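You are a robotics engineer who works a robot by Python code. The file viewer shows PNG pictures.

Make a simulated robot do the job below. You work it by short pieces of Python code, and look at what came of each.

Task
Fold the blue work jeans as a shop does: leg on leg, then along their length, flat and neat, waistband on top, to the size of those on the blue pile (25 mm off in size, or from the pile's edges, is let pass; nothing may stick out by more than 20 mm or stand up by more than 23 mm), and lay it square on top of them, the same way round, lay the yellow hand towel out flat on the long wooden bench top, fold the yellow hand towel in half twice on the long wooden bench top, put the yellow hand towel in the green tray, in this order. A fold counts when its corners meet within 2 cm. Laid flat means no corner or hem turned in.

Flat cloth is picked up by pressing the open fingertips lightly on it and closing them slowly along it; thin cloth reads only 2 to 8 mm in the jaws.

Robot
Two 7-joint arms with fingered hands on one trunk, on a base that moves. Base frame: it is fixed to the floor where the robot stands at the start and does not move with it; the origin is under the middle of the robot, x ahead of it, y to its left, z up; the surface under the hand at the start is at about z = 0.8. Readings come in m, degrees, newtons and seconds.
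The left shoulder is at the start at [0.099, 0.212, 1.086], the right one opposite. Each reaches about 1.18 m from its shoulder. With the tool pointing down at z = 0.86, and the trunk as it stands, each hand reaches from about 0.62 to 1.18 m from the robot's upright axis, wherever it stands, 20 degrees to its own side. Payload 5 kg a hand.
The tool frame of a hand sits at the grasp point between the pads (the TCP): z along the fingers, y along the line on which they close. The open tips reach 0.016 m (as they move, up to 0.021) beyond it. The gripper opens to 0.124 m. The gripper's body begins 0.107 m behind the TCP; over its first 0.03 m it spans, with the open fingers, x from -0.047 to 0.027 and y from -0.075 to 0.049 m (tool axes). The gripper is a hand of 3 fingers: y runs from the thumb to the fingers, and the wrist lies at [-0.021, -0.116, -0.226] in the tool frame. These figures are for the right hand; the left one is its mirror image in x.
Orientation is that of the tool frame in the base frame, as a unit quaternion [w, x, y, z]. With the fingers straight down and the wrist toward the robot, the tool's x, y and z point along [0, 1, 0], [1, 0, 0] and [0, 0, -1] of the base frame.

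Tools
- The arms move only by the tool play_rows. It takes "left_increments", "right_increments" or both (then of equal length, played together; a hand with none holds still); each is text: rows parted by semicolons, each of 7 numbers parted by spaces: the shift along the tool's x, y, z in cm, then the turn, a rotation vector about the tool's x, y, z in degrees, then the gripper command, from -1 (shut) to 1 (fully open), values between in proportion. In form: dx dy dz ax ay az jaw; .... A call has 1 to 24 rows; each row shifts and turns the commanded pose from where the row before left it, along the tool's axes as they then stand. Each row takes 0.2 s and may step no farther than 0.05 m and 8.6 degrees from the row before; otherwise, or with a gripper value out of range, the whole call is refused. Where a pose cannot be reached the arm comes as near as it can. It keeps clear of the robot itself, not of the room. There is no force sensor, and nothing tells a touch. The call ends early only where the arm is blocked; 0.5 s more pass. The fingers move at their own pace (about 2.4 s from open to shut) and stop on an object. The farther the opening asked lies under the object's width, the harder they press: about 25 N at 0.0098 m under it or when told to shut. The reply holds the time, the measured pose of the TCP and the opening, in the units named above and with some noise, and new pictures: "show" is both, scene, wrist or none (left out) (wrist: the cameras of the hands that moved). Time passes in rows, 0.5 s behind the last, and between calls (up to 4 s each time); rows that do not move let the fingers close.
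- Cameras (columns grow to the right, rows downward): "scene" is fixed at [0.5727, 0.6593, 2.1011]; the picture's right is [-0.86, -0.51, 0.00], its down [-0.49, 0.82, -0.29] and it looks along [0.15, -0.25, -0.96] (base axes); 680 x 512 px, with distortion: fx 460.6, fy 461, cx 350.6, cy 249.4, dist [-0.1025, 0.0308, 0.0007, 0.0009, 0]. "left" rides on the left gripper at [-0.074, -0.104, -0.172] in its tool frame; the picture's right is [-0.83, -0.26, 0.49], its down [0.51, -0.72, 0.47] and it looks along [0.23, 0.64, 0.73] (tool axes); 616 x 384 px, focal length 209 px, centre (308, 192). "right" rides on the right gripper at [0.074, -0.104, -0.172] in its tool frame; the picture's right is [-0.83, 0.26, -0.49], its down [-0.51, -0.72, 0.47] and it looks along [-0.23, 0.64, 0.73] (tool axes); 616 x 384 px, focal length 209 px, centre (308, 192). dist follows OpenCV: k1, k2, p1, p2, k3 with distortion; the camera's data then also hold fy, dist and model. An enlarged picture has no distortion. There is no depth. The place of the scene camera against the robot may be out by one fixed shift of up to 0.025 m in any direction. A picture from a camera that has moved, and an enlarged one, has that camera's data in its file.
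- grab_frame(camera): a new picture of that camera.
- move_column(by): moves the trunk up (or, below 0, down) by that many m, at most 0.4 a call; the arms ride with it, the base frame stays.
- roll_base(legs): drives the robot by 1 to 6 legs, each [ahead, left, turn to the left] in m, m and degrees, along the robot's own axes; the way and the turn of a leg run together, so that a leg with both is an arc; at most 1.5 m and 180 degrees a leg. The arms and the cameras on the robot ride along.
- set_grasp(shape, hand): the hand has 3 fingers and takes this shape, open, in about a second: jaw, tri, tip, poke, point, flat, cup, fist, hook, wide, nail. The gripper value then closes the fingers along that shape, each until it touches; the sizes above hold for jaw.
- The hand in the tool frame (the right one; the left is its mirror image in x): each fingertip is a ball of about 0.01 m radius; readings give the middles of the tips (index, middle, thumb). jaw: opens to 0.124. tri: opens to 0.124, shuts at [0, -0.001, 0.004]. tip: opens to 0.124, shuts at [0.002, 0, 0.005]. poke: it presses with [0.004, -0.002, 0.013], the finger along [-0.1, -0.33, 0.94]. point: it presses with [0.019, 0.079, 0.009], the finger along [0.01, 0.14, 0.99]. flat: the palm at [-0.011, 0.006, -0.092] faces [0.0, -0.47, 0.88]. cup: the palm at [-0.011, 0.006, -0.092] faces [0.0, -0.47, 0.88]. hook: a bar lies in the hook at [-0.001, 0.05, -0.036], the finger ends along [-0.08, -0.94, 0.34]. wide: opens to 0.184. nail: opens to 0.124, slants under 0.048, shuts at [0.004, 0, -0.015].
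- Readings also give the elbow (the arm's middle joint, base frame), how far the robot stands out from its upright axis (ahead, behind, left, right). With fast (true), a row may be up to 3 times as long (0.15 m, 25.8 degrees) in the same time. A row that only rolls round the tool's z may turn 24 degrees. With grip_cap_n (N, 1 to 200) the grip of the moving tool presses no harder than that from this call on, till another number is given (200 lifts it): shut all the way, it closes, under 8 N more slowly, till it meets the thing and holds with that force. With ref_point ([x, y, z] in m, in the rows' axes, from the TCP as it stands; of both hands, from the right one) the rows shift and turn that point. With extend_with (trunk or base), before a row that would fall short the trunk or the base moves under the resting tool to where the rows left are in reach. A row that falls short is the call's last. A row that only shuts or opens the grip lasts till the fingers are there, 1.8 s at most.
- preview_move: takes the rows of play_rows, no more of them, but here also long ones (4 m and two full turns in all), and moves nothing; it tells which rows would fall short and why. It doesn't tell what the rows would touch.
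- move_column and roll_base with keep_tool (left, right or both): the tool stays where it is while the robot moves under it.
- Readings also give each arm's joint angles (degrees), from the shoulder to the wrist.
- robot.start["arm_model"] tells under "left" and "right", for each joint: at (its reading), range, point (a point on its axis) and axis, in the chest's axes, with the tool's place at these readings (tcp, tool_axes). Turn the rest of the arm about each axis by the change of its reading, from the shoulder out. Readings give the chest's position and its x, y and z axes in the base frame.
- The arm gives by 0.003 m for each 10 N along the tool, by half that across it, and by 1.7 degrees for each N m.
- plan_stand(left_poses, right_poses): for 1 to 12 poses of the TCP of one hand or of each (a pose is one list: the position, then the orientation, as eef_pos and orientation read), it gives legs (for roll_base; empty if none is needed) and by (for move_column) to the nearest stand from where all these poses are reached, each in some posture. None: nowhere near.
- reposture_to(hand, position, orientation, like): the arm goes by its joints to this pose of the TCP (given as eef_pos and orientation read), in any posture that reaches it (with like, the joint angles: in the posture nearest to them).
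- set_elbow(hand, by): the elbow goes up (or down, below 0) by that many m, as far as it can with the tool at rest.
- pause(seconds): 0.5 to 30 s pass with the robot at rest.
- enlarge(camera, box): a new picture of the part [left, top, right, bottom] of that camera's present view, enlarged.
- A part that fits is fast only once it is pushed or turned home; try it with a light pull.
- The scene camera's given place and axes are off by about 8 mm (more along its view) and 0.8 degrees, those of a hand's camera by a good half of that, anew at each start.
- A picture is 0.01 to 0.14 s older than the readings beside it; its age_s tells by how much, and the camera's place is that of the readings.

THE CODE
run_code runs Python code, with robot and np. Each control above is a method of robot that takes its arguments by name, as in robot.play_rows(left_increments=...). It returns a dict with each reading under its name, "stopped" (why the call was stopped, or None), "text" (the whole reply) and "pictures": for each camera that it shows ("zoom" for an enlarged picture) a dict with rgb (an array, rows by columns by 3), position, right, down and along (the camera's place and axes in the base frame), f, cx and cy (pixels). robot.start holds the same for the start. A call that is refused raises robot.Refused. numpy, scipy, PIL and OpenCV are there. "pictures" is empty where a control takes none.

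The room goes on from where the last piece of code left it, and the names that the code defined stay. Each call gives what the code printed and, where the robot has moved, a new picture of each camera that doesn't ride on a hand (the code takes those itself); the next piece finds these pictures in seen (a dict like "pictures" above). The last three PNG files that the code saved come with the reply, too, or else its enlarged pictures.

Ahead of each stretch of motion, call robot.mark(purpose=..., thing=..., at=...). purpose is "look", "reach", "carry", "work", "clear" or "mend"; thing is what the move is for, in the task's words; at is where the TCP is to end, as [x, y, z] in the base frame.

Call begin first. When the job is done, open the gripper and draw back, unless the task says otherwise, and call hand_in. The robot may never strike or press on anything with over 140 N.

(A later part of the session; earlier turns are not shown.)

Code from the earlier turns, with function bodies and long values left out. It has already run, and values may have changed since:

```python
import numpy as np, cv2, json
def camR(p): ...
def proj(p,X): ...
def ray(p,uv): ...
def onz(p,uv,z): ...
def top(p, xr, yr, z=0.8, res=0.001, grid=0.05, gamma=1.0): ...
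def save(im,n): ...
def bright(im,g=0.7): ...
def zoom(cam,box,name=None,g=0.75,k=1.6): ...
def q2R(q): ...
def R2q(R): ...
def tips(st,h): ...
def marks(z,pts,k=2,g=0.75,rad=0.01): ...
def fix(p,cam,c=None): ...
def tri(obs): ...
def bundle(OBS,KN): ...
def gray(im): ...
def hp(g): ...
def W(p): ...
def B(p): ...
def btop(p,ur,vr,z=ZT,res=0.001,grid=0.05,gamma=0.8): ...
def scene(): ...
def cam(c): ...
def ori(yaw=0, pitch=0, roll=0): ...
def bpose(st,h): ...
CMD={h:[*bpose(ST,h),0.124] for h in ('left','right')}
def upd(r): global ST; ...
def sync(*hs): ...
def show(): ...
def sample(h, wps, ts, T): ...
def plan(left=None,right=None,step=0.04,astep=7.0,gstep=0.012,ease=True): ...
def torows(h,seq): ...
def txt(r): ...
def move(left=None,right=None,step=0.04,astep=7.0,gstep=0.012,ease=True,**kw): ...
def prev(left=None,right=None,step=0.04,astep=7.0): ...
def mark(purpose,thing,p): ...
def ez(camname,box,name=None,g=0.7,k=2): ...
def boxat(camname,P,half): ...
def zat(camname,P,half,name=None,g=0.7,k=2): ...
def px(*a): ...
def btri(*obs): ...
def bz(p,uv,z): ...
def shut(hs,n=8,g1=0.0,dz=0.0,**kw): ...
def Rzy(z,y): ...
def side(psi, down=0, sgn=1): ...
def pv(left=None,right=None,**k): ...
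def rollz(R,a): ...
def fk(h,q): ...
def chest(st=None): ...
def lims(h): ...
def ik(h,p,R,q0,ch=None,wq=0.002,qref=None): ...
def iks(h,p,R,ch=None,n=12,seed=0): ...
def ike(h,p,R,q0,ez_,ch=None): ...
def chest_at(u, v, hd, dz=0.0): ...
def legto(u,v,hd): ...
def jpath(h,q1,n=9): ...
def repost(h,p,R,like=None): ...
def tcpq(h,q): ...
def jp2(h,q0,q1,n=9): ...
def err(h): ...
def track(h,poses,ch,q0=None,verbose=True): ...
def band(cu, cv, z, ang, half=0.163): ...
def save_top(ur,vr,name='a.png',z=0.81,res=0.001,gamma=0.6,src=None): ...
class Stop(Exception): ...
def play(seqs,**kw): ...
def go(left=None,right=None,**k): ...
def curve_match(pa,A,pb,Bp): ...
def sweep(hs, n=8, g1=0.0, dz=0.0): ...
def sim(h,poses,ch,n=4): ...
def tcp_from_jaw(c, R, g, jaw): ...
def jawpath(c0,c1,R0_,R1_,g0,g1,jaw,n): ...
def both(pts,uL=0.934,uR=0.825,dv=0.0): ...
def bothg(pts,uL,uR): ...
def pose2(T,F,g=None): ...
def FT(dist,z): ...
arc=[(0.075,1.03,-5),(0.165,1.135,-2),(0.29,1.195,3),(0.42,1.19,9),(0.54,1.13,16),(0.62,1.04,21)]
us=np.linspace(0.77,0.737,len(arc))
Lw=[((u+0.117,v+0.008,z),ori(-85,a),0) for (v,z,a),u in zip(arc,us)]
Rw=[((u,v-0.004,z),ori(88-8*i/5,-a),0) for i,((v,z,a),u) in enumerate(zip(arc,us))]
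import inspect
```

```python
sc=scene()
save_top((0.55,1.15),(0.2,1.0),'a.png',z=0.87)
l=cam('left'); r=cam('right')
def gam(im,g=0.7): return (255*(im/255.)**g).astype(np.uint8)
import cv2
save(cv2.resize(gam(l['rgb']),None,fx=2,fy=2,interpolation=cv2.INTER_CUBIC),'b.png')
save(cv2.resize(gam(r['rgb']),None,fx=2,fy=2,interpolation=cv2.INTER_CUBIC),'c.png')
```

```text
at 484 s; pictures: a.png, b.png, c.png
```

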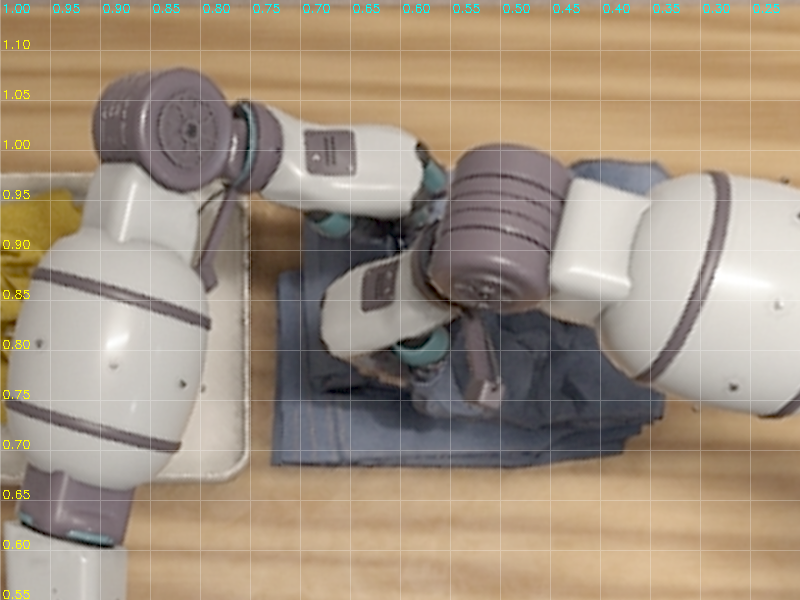

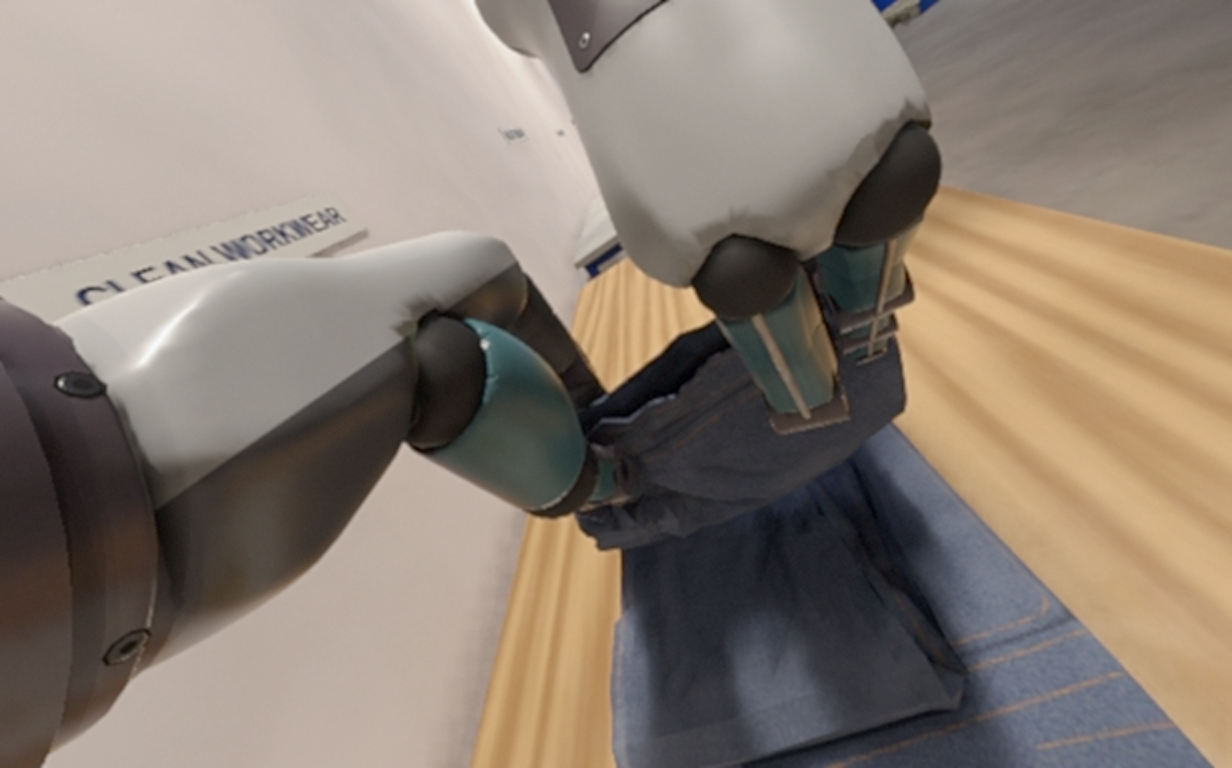

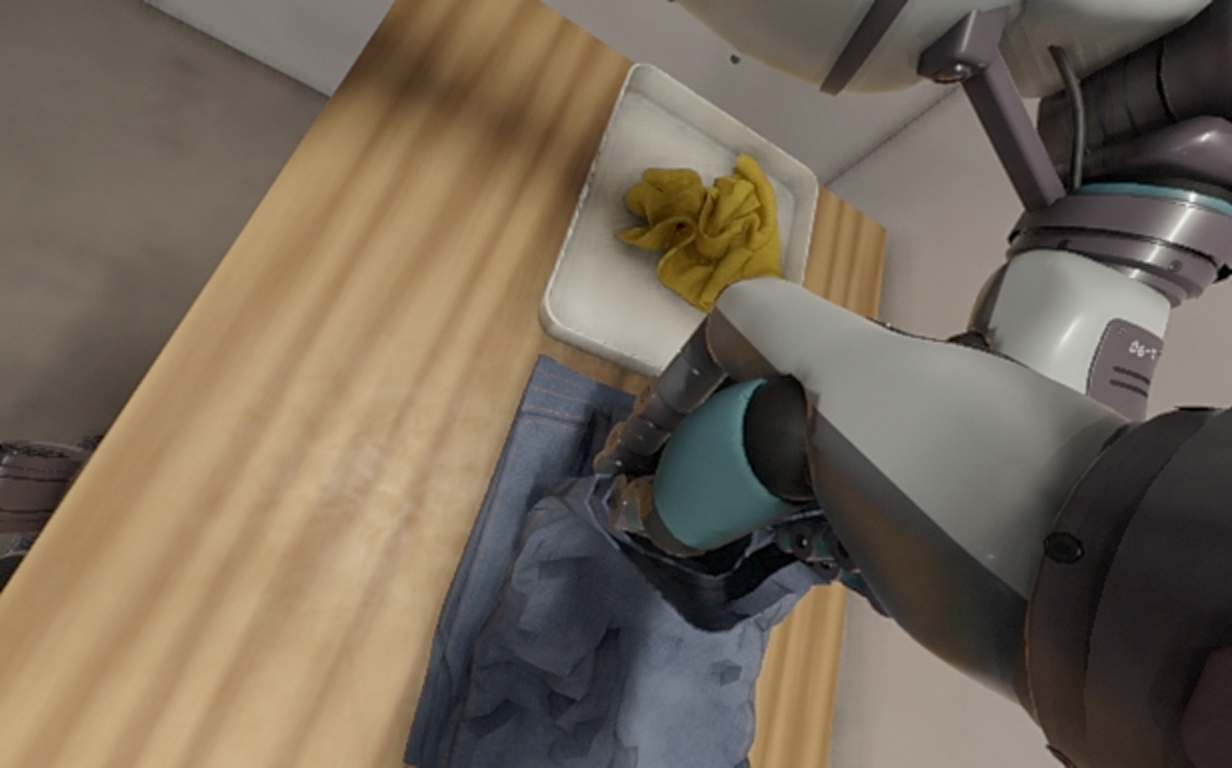

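```python
mark('work','blue work jeans',(0.785,0.675,0.91))
go(left=[((0.845,0.662,0.975),ori(-85,22),0)],right=[((0.727,0.654,0.965),ori(80,-21),0)],step=0.025)
show()
def hc(name,file,g=0.7):
    p=cam(name); save(cv2.resize(gam(p['rgb'],g),None,fx=2,fy=2,interpolation=cv2.INTER_CUBIC),file); return p
save_top((0.55,1.15),(0.2,1.0),'a.png',z=0.87)
l=hc('left','b.png'); r=hc('right','c.png')
```

```text
left p [0.8447 0.6607 0.9741] err [-0.3 -1.3 -0.9] ang 0.2 open 0.0 q [98.7, 56.2, -58.9, 73.0, 130.8, -79.6, -74.3] elb [0.41 0.91 1.09]
right p [0.7266 0.653  0.9672] err [-0.4 -1.   2.2] ang 0.3 open 0.0001 q [125.5, -6.9, -91.7, 69.9, 95.8, -73.6, -3.3] elb [0.61 0.2  1.22]
base [0.0574 0.3157] 0.7000000000000011 trunk [-0.376, 0.187] t 485.4 stopped None
at 485 s; pictures: scene, a.png, b.png, c.png
```

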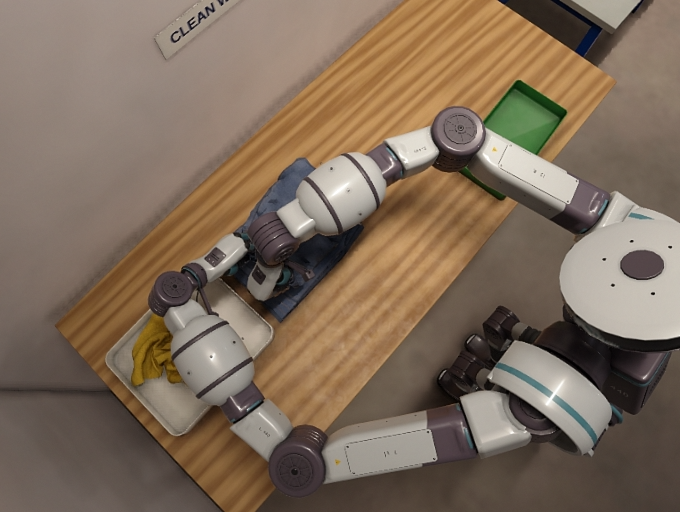

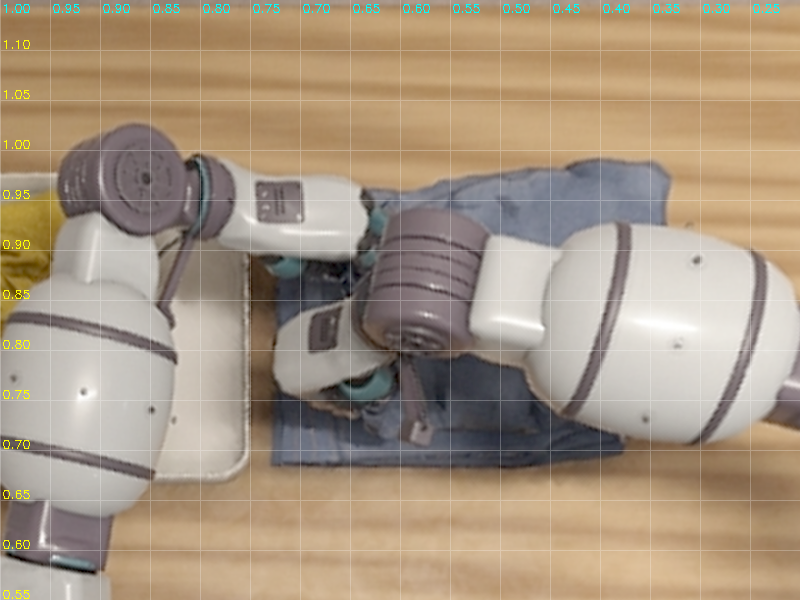

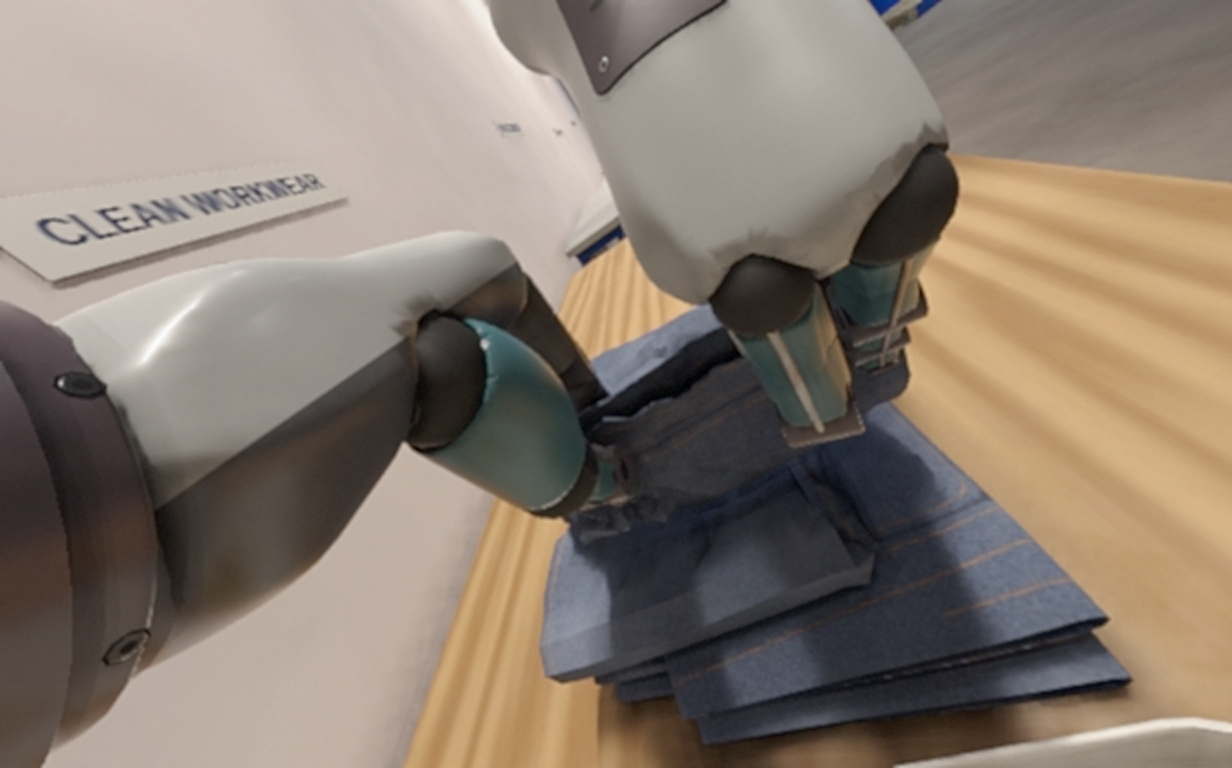

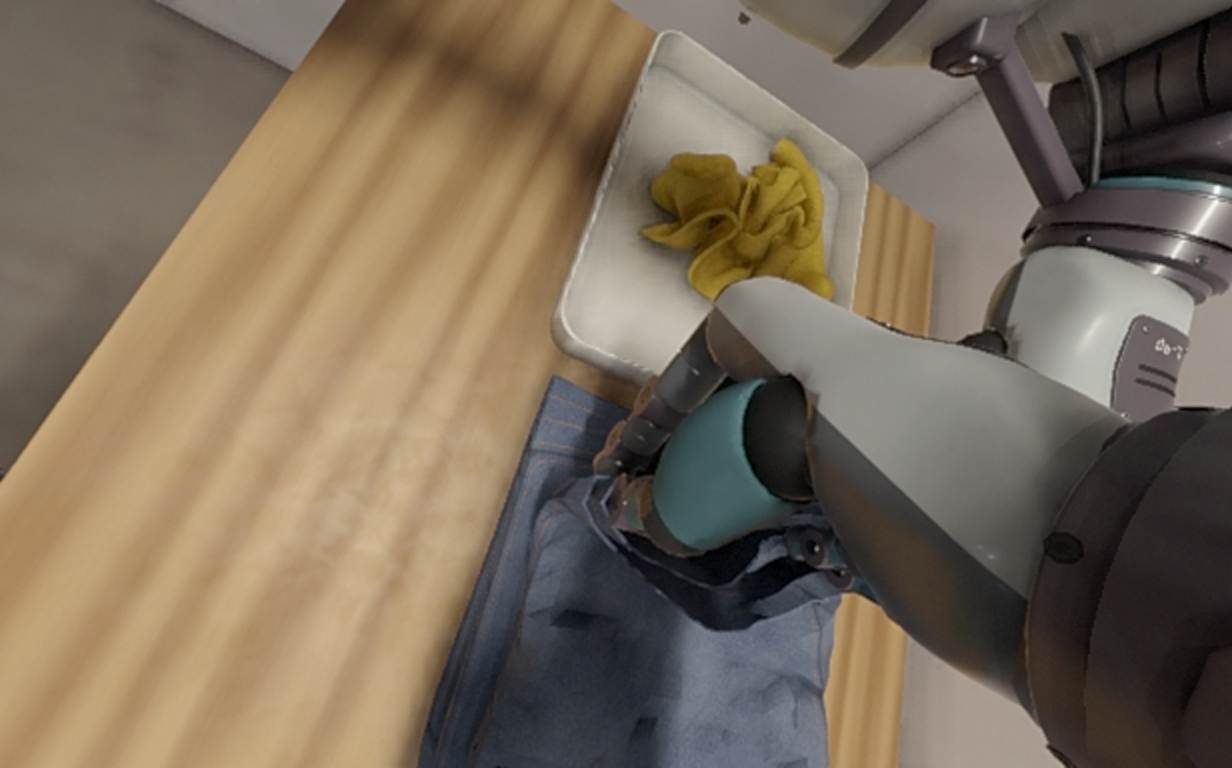

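```python
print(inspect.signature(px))
for uv,z in [((525,600),0.89),((500,700),0.88),((480,760),0.875),((540,510),0.93)]:
    print(uv,bz(r,uv,z).round(3))
for uv,z in [((553,378),0.845),((480,575),0.845),((430,720),0.83)]:
    print('pile',uv,bz(r,uv,z).round(3))
for uv,z in [((835,620),0.92),((828,700),0.9),((826,760),0.895)]:
    print('far',uv,bz(r,uv,z).round(3))
sc=scene()
z1=zat('scene',(0.83,0.53,0.87),0.28,'a.png')
```

```text
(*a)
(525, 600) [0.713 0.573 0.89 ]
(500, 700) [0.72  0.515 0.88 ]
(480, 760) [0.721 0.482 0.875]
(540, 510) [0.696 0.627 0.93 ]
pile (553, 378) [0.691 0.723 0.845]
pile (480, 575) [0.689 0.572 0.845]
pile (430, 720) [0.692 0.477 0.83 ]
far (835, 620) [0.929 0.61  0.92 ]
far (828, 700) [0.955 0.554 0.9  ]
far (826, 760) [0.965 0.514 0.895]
at 485 s; pictures: a.png
```

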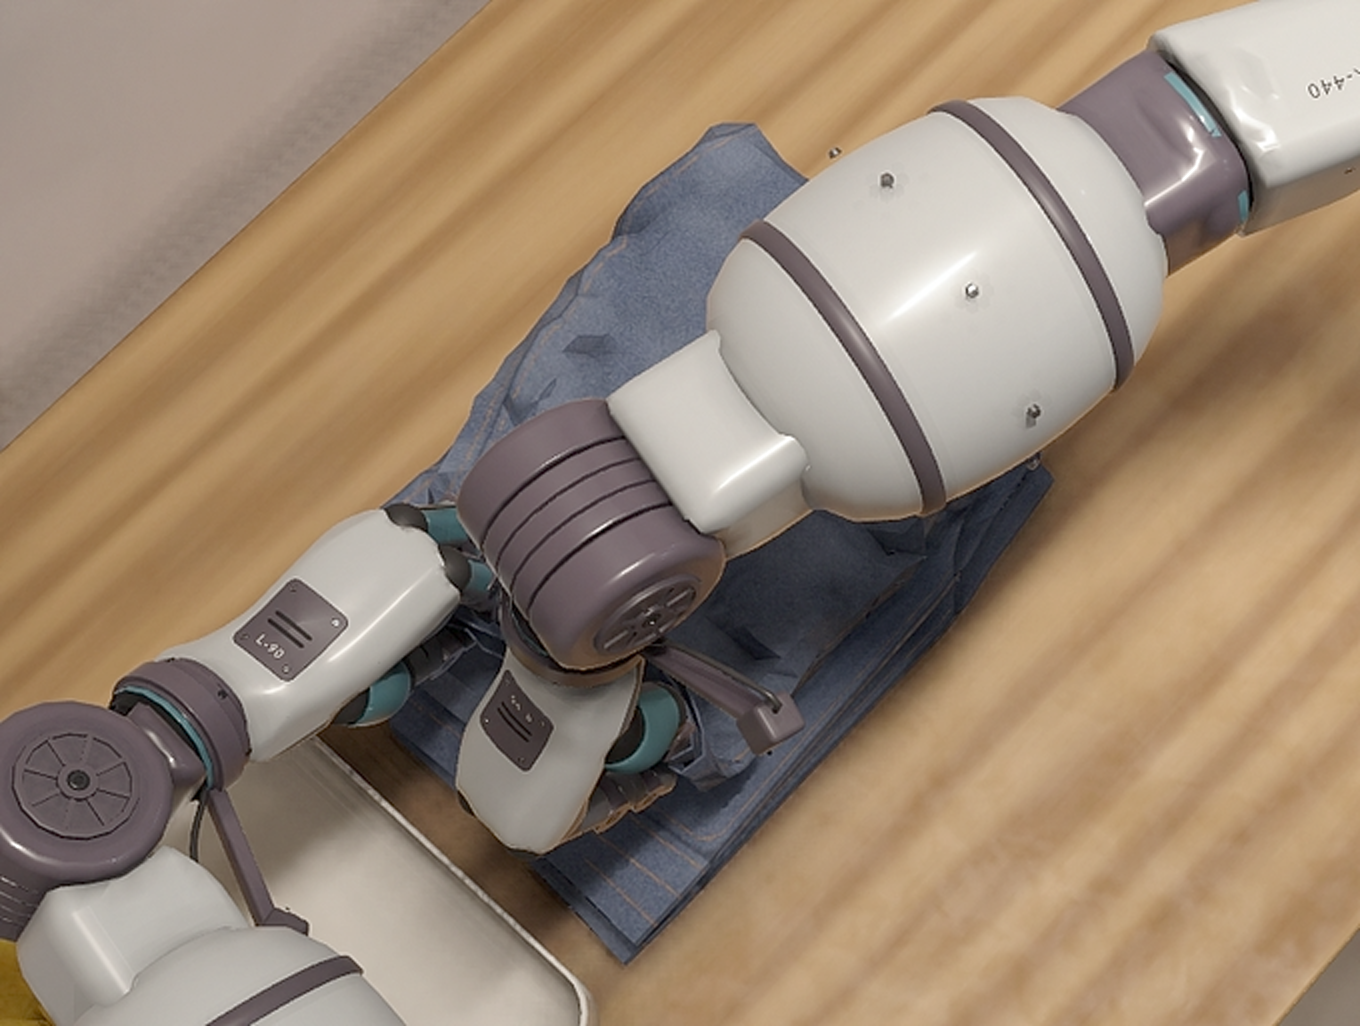

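```python
for pl,pr in [(24,-22),(32,-30),(40,-38),(48,-45)]:
    print(pl,pr,pv(left=[((0.846,0.685,0.92),ori(-85,pl),0)],right=[((0.728,0.68,0.905),ori(80,pr),0)])[:400])
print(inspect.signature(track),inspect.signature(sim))
```

```text
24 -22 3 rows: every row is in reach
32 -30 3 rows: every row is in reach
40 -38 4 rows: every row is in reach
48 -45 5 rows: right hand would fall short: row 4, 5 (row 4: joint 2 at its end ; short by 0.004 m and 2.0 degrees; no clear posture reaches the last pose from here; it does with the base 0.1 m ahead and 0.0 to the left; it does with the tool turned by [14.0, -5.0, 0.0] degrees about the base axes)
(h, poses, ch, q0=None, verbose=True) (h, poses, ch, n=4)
at 485 s; pictures: scene
```

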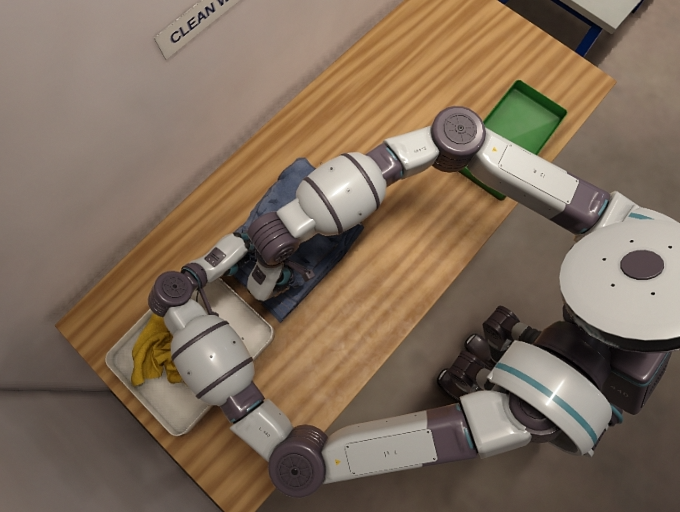

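```python
go(left=[((0.846,0.686,0.922),ori(-85,38),0)],right=[((0.728,0.68,0.902),ori(80,-36),0)],step=0.015,astep=4)
show()
z1=zat('scene',(0.83,0.56,0.87),0.28,'a.png')
l=hc('left','b.png'); r=hc('right','c.png')
```

```text
left p [0.8454 0.6837 0.923 ] err [-0.6 -2.3  1. ] ang 0.3 open 0.0 q [89.5, 54.6, -54.8, 63.3, 145.2, -82.0, -88.3] elb [0.4  0.91 1.04]
right p [0.7281 0.6795 0.9055] err [ 0.1 -0.5  3.5] ang 0.5 open 0.0001 q [120.3, -20.5, -93.5, 49.7, 91.8, -85.7, -9.4] elb [0.57 0.31 1.18]
base [0.0574 0.3157] 0.7000000000000011 trunk [-0.376, 0.187] t 487.1 stopped None
at 487 s; pictures: scene, a.png, b.png, c.png
```

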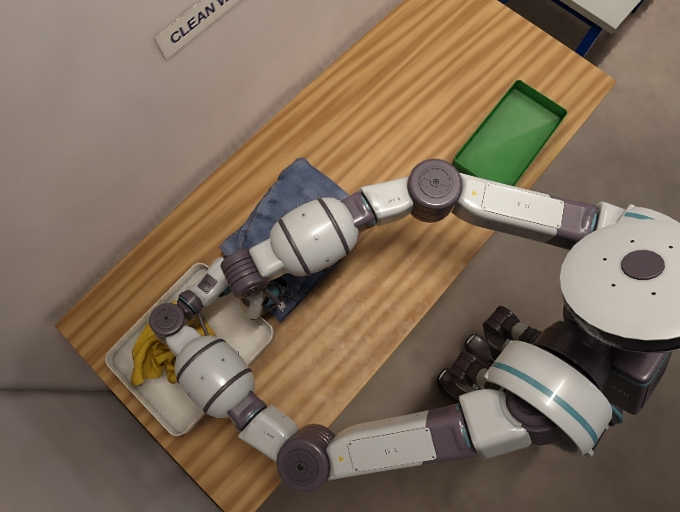

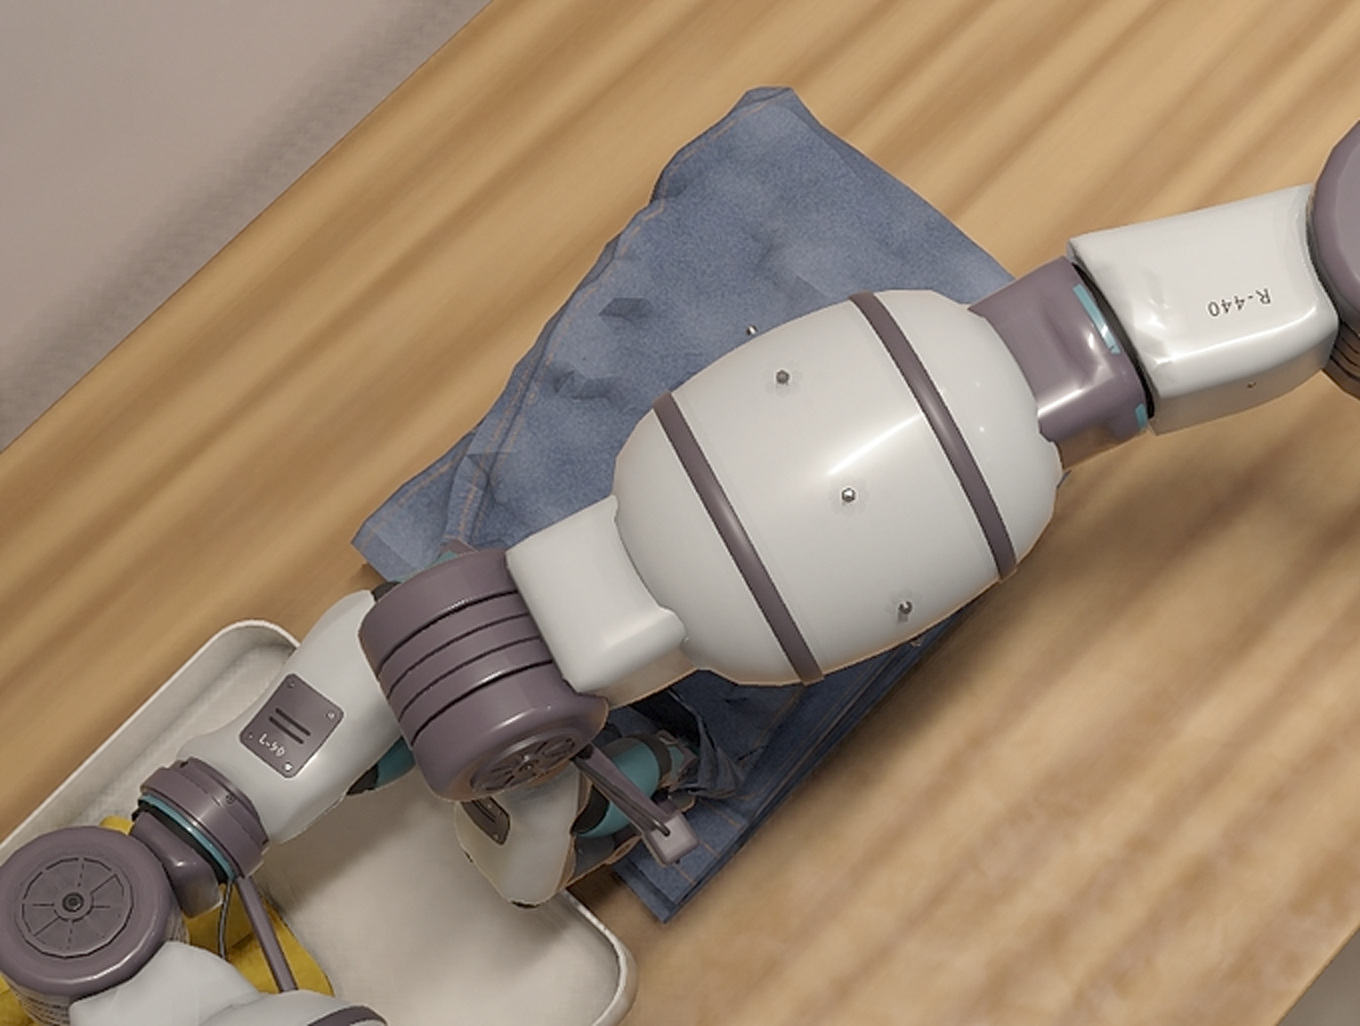

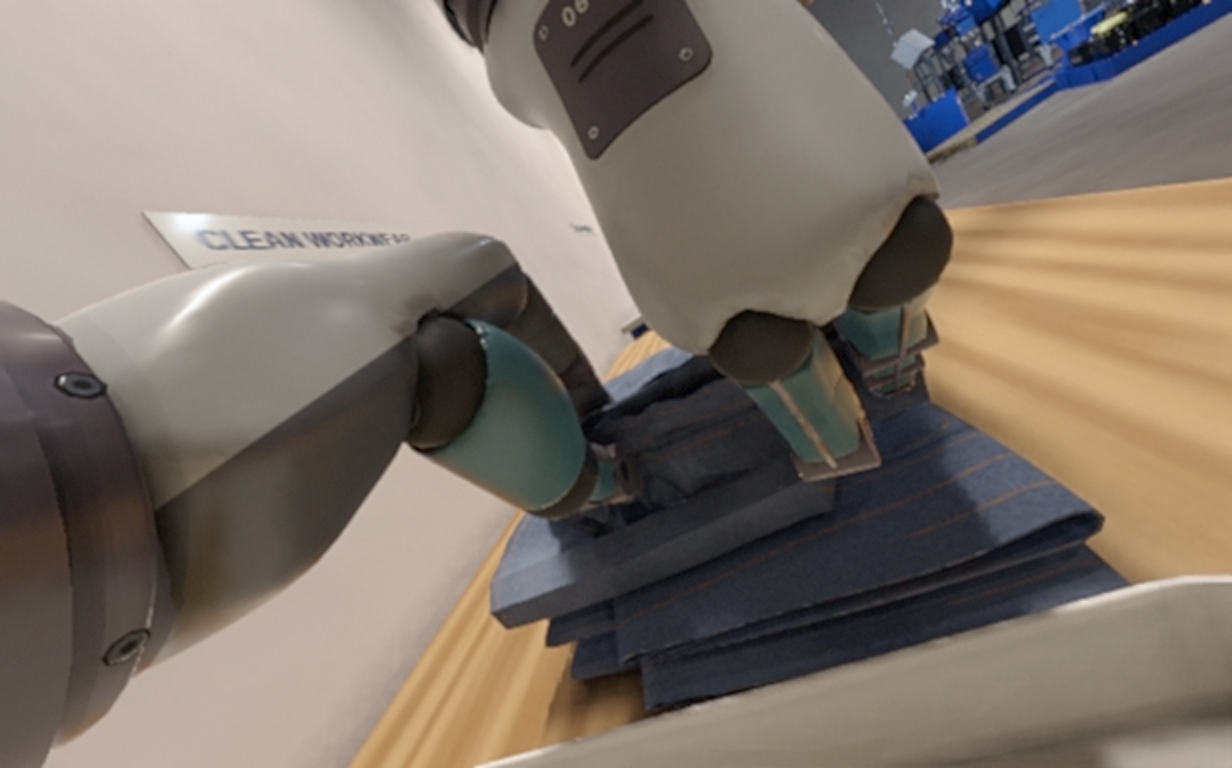

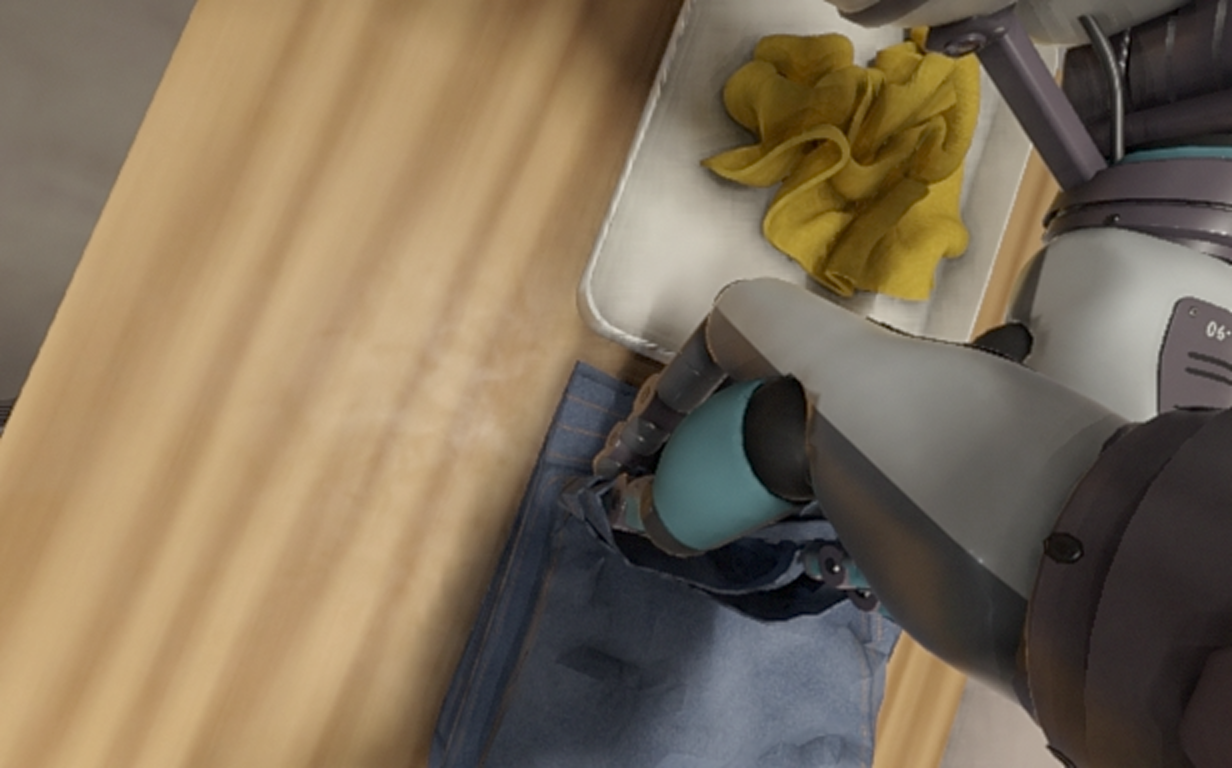

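```python
zl=ez('left',[240,150,480,330],'a.png',0.55,2)
zr=ez('right',[250,200,470,350],'b.png',0.6,2)
for uv,z in [((760,617),0.92),((760,617),0.93),((620,555),0.9),((560,497),0.885),((530,640),0.88),((490,750),0.875)]:
    print(uv,z,bz(r,uv,z).round(3))
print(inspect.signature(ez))
```

```text
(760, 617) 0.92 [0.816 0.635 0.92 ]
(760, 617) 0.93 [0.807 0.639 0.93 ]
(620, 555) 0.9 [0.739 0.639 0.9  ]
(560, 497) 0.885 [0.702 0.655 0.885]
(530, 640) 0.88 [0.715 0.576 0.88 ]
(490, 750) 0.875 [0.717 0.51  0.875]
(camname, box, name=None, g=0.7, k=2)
at 487 s; pictures: a.png, b.png
```

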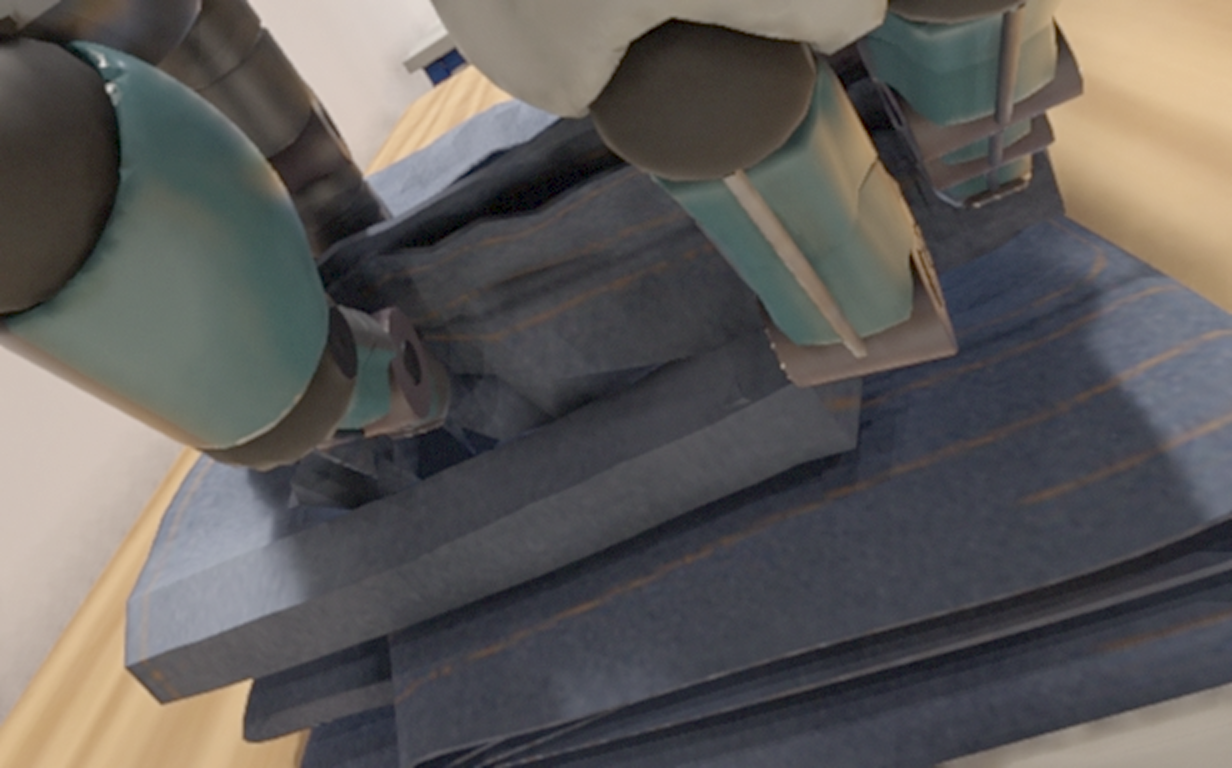

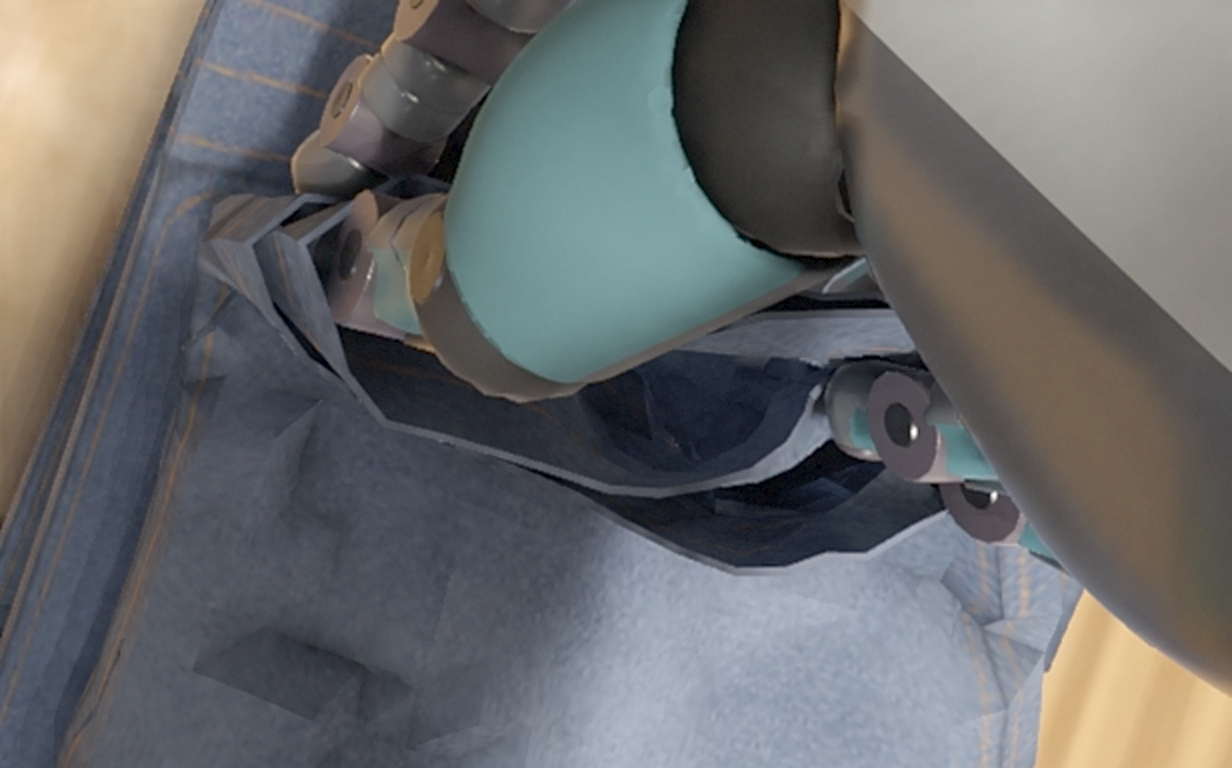

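```python
print(pv(left=[((0.846,0.708,0.914),ori(-85,42),0)],right=[((0.727,0.702,0.892),ori(80,-34),0)]))
go(left=[((0.846,0.708,0.914),ori(-85,42),0)],right=[((0.727,0.702,0.892),ori(80,-34),0)],step=0.008,astep=3)
show()
z1=zat('scene',(0.83,0.56,0.87),0.28,'a.png')
zl=ez('left',[220,140,500,340],'b.png',0.55,2)
zr=ez('right',[200,160,490,384],'c.png',0.6,2)
```

```text
2 rows: every row is in reach
left p [0.8459 0.7068 0.9143] err [-0.1 -1.2  0.3] ang 0.3 open 0.0 q [85.9, 52.3, -47.7, 58.0, 144.7, -87.4, -90.1] elb [0.41 0.89 1.02]
right p [0.7284 0.701  0.8947] err [ 1.4 -1.   2.7] ang 0.4 open 0.0001 q [119.4, -23.3, -93.1, 45.6, 91.2, -84.5, -10.7] elb [0.56 0.33 1.17]
base [0.0574 0.3157] 0.7000000000000011 trunk [-0.376, 0.187] t 488.7 stopped None
at 489 s; pictures: scene, a.png, b.png, c.png
```

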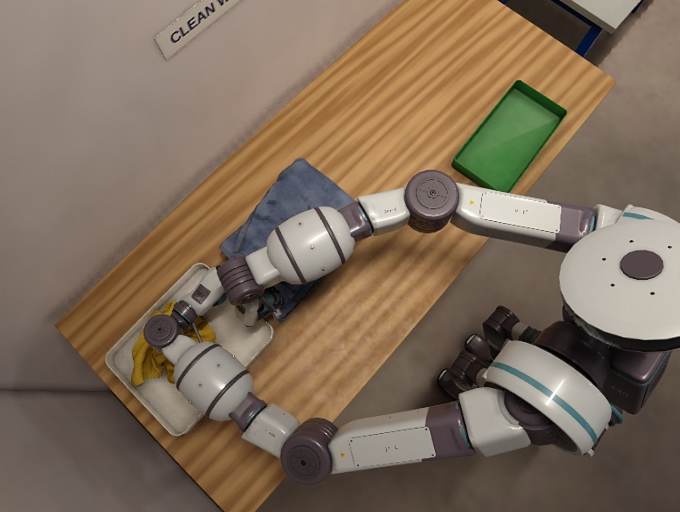

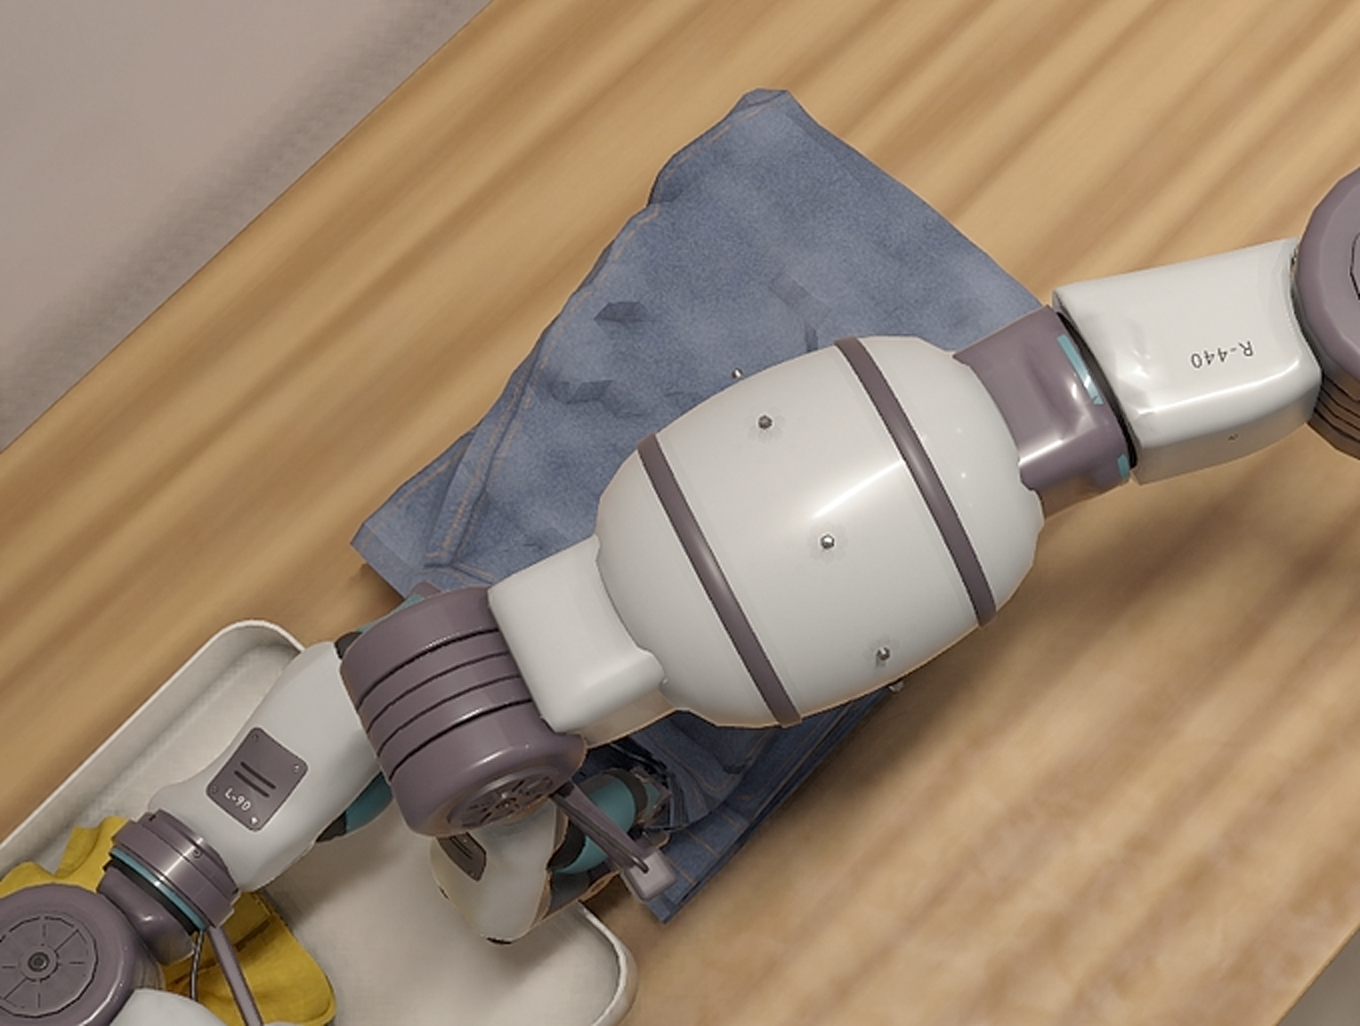

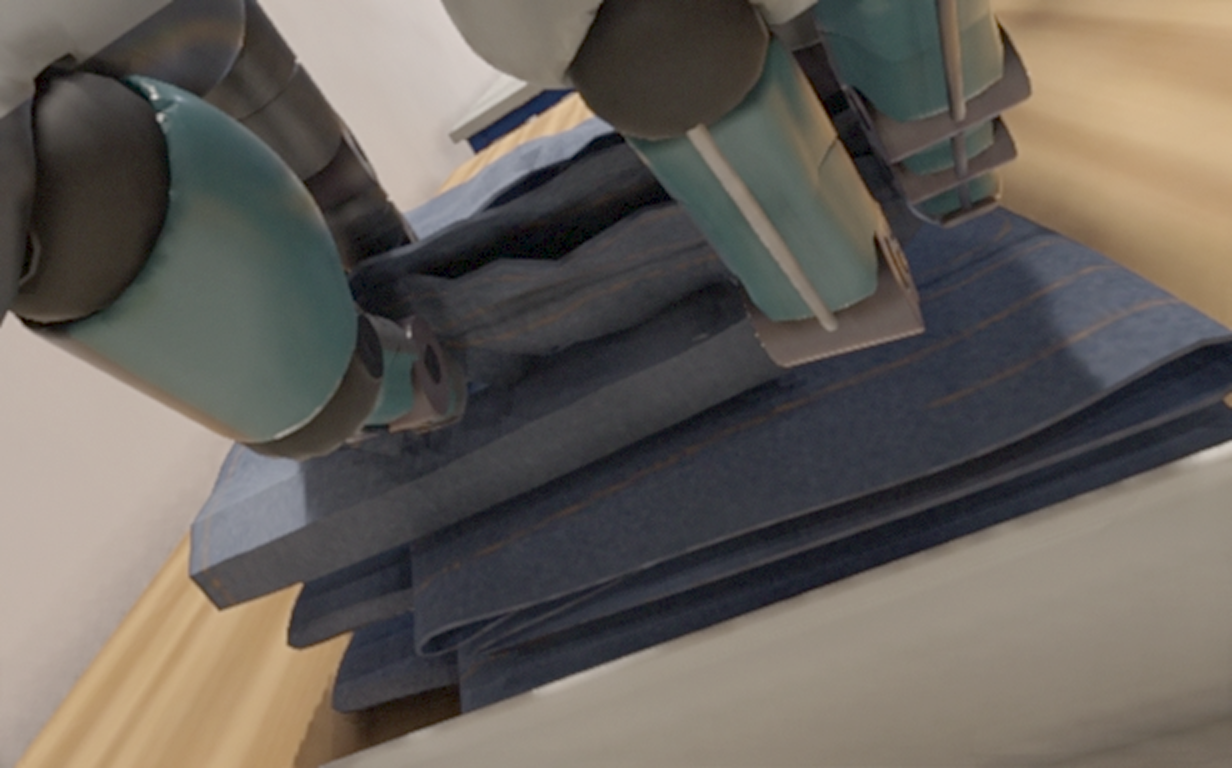

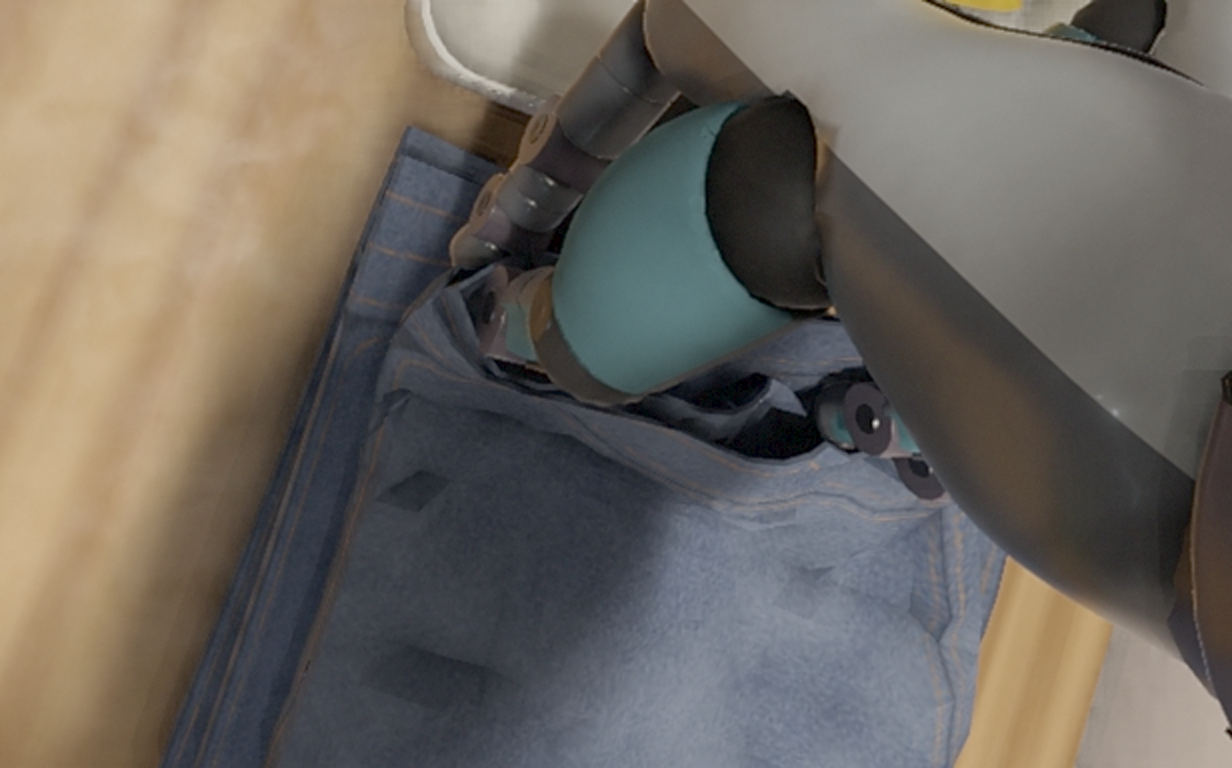

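```python
go(left=[((0.846,0.717,0.909),ori(-85,42),0)],right=[((0.727,0.711,0.888),ori(80,-30),0)],step=0.008,astep=3)
show()
mark('clear','blue work jeans',(0.785,0.76,0.98))
Lw=[((0.846,0.717,0.909),ori(-85,42),0.018),((0.846,0.745,0.913),ori(-85,42),0.02),((0.846,0.765,0.95),ori(-85,36),0.02)]
Rw=[((0.727,0.711,0.888),ori(80,-30),0.018),((0.727,0.738,0.896),ori(80,-24),0.02),((0.72,0.755,0.95),ori(80,-18),0.02)]
print(pv(left=Lw,right=Rw))
go(left=Lw,right=Rw,step=0.015,astep=4,gstep=0.006)
show()
z1=zat('scene',(0.83,0.56,0.87),0.28,'a.png')
zl=ez('left',[220,140,500,384],'b.png',0.55,2)
zr=ez('right',[200,160,490,384],'c.png',0.6,2)
```

```text
left p [0.8461 0.7151 0.9088] err [ 0.1 -1.9 -0.2] ang 0.3 open 0.0 q [86.0, 51.9, -47.5, 56.2, 144.4, -88.7, -90.9] elb [0.41 0.89 1.02]
right p [0.7285 0.7118 0.8914] err [1.5 0.8 3.4] ang 0.2 open 0.0001 q [118.6, -21.4, -92.0, 48.9, 90.3, -80.7, -9.7] elb [0.57 0.32 1.16]
base [0.0574 0.3157] 0.7000000000000011 trunk [-0.376, 0.187] t 489.9 stopped None
5 rows: every row is in reach
left p [0.8453 0.7618 0.95  ] err [-0.7 -3.2  0. ] ang 0.3 open 0.0192 q [92.3, 53.9, -49.4, 53.5, 140.2, -93.1, -88.0] elb [0.41 0.9  1.06]
right p [0.7214 0.7557 0.9532] err [1.4 0.7 3.2] ang 0.2 open 0.0207 q [121.2, -19.0, -86.8, 54.8, 90.3, -73.8, -6.3] elb [0.58 0.3  1.18]
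base [0.0574 0.3157] 0.7000000000000011 trunk [-0.376, 0.187] t 493.0 stopped None
at 493 s; pictures: scene, a.png, b.png, c.png
```

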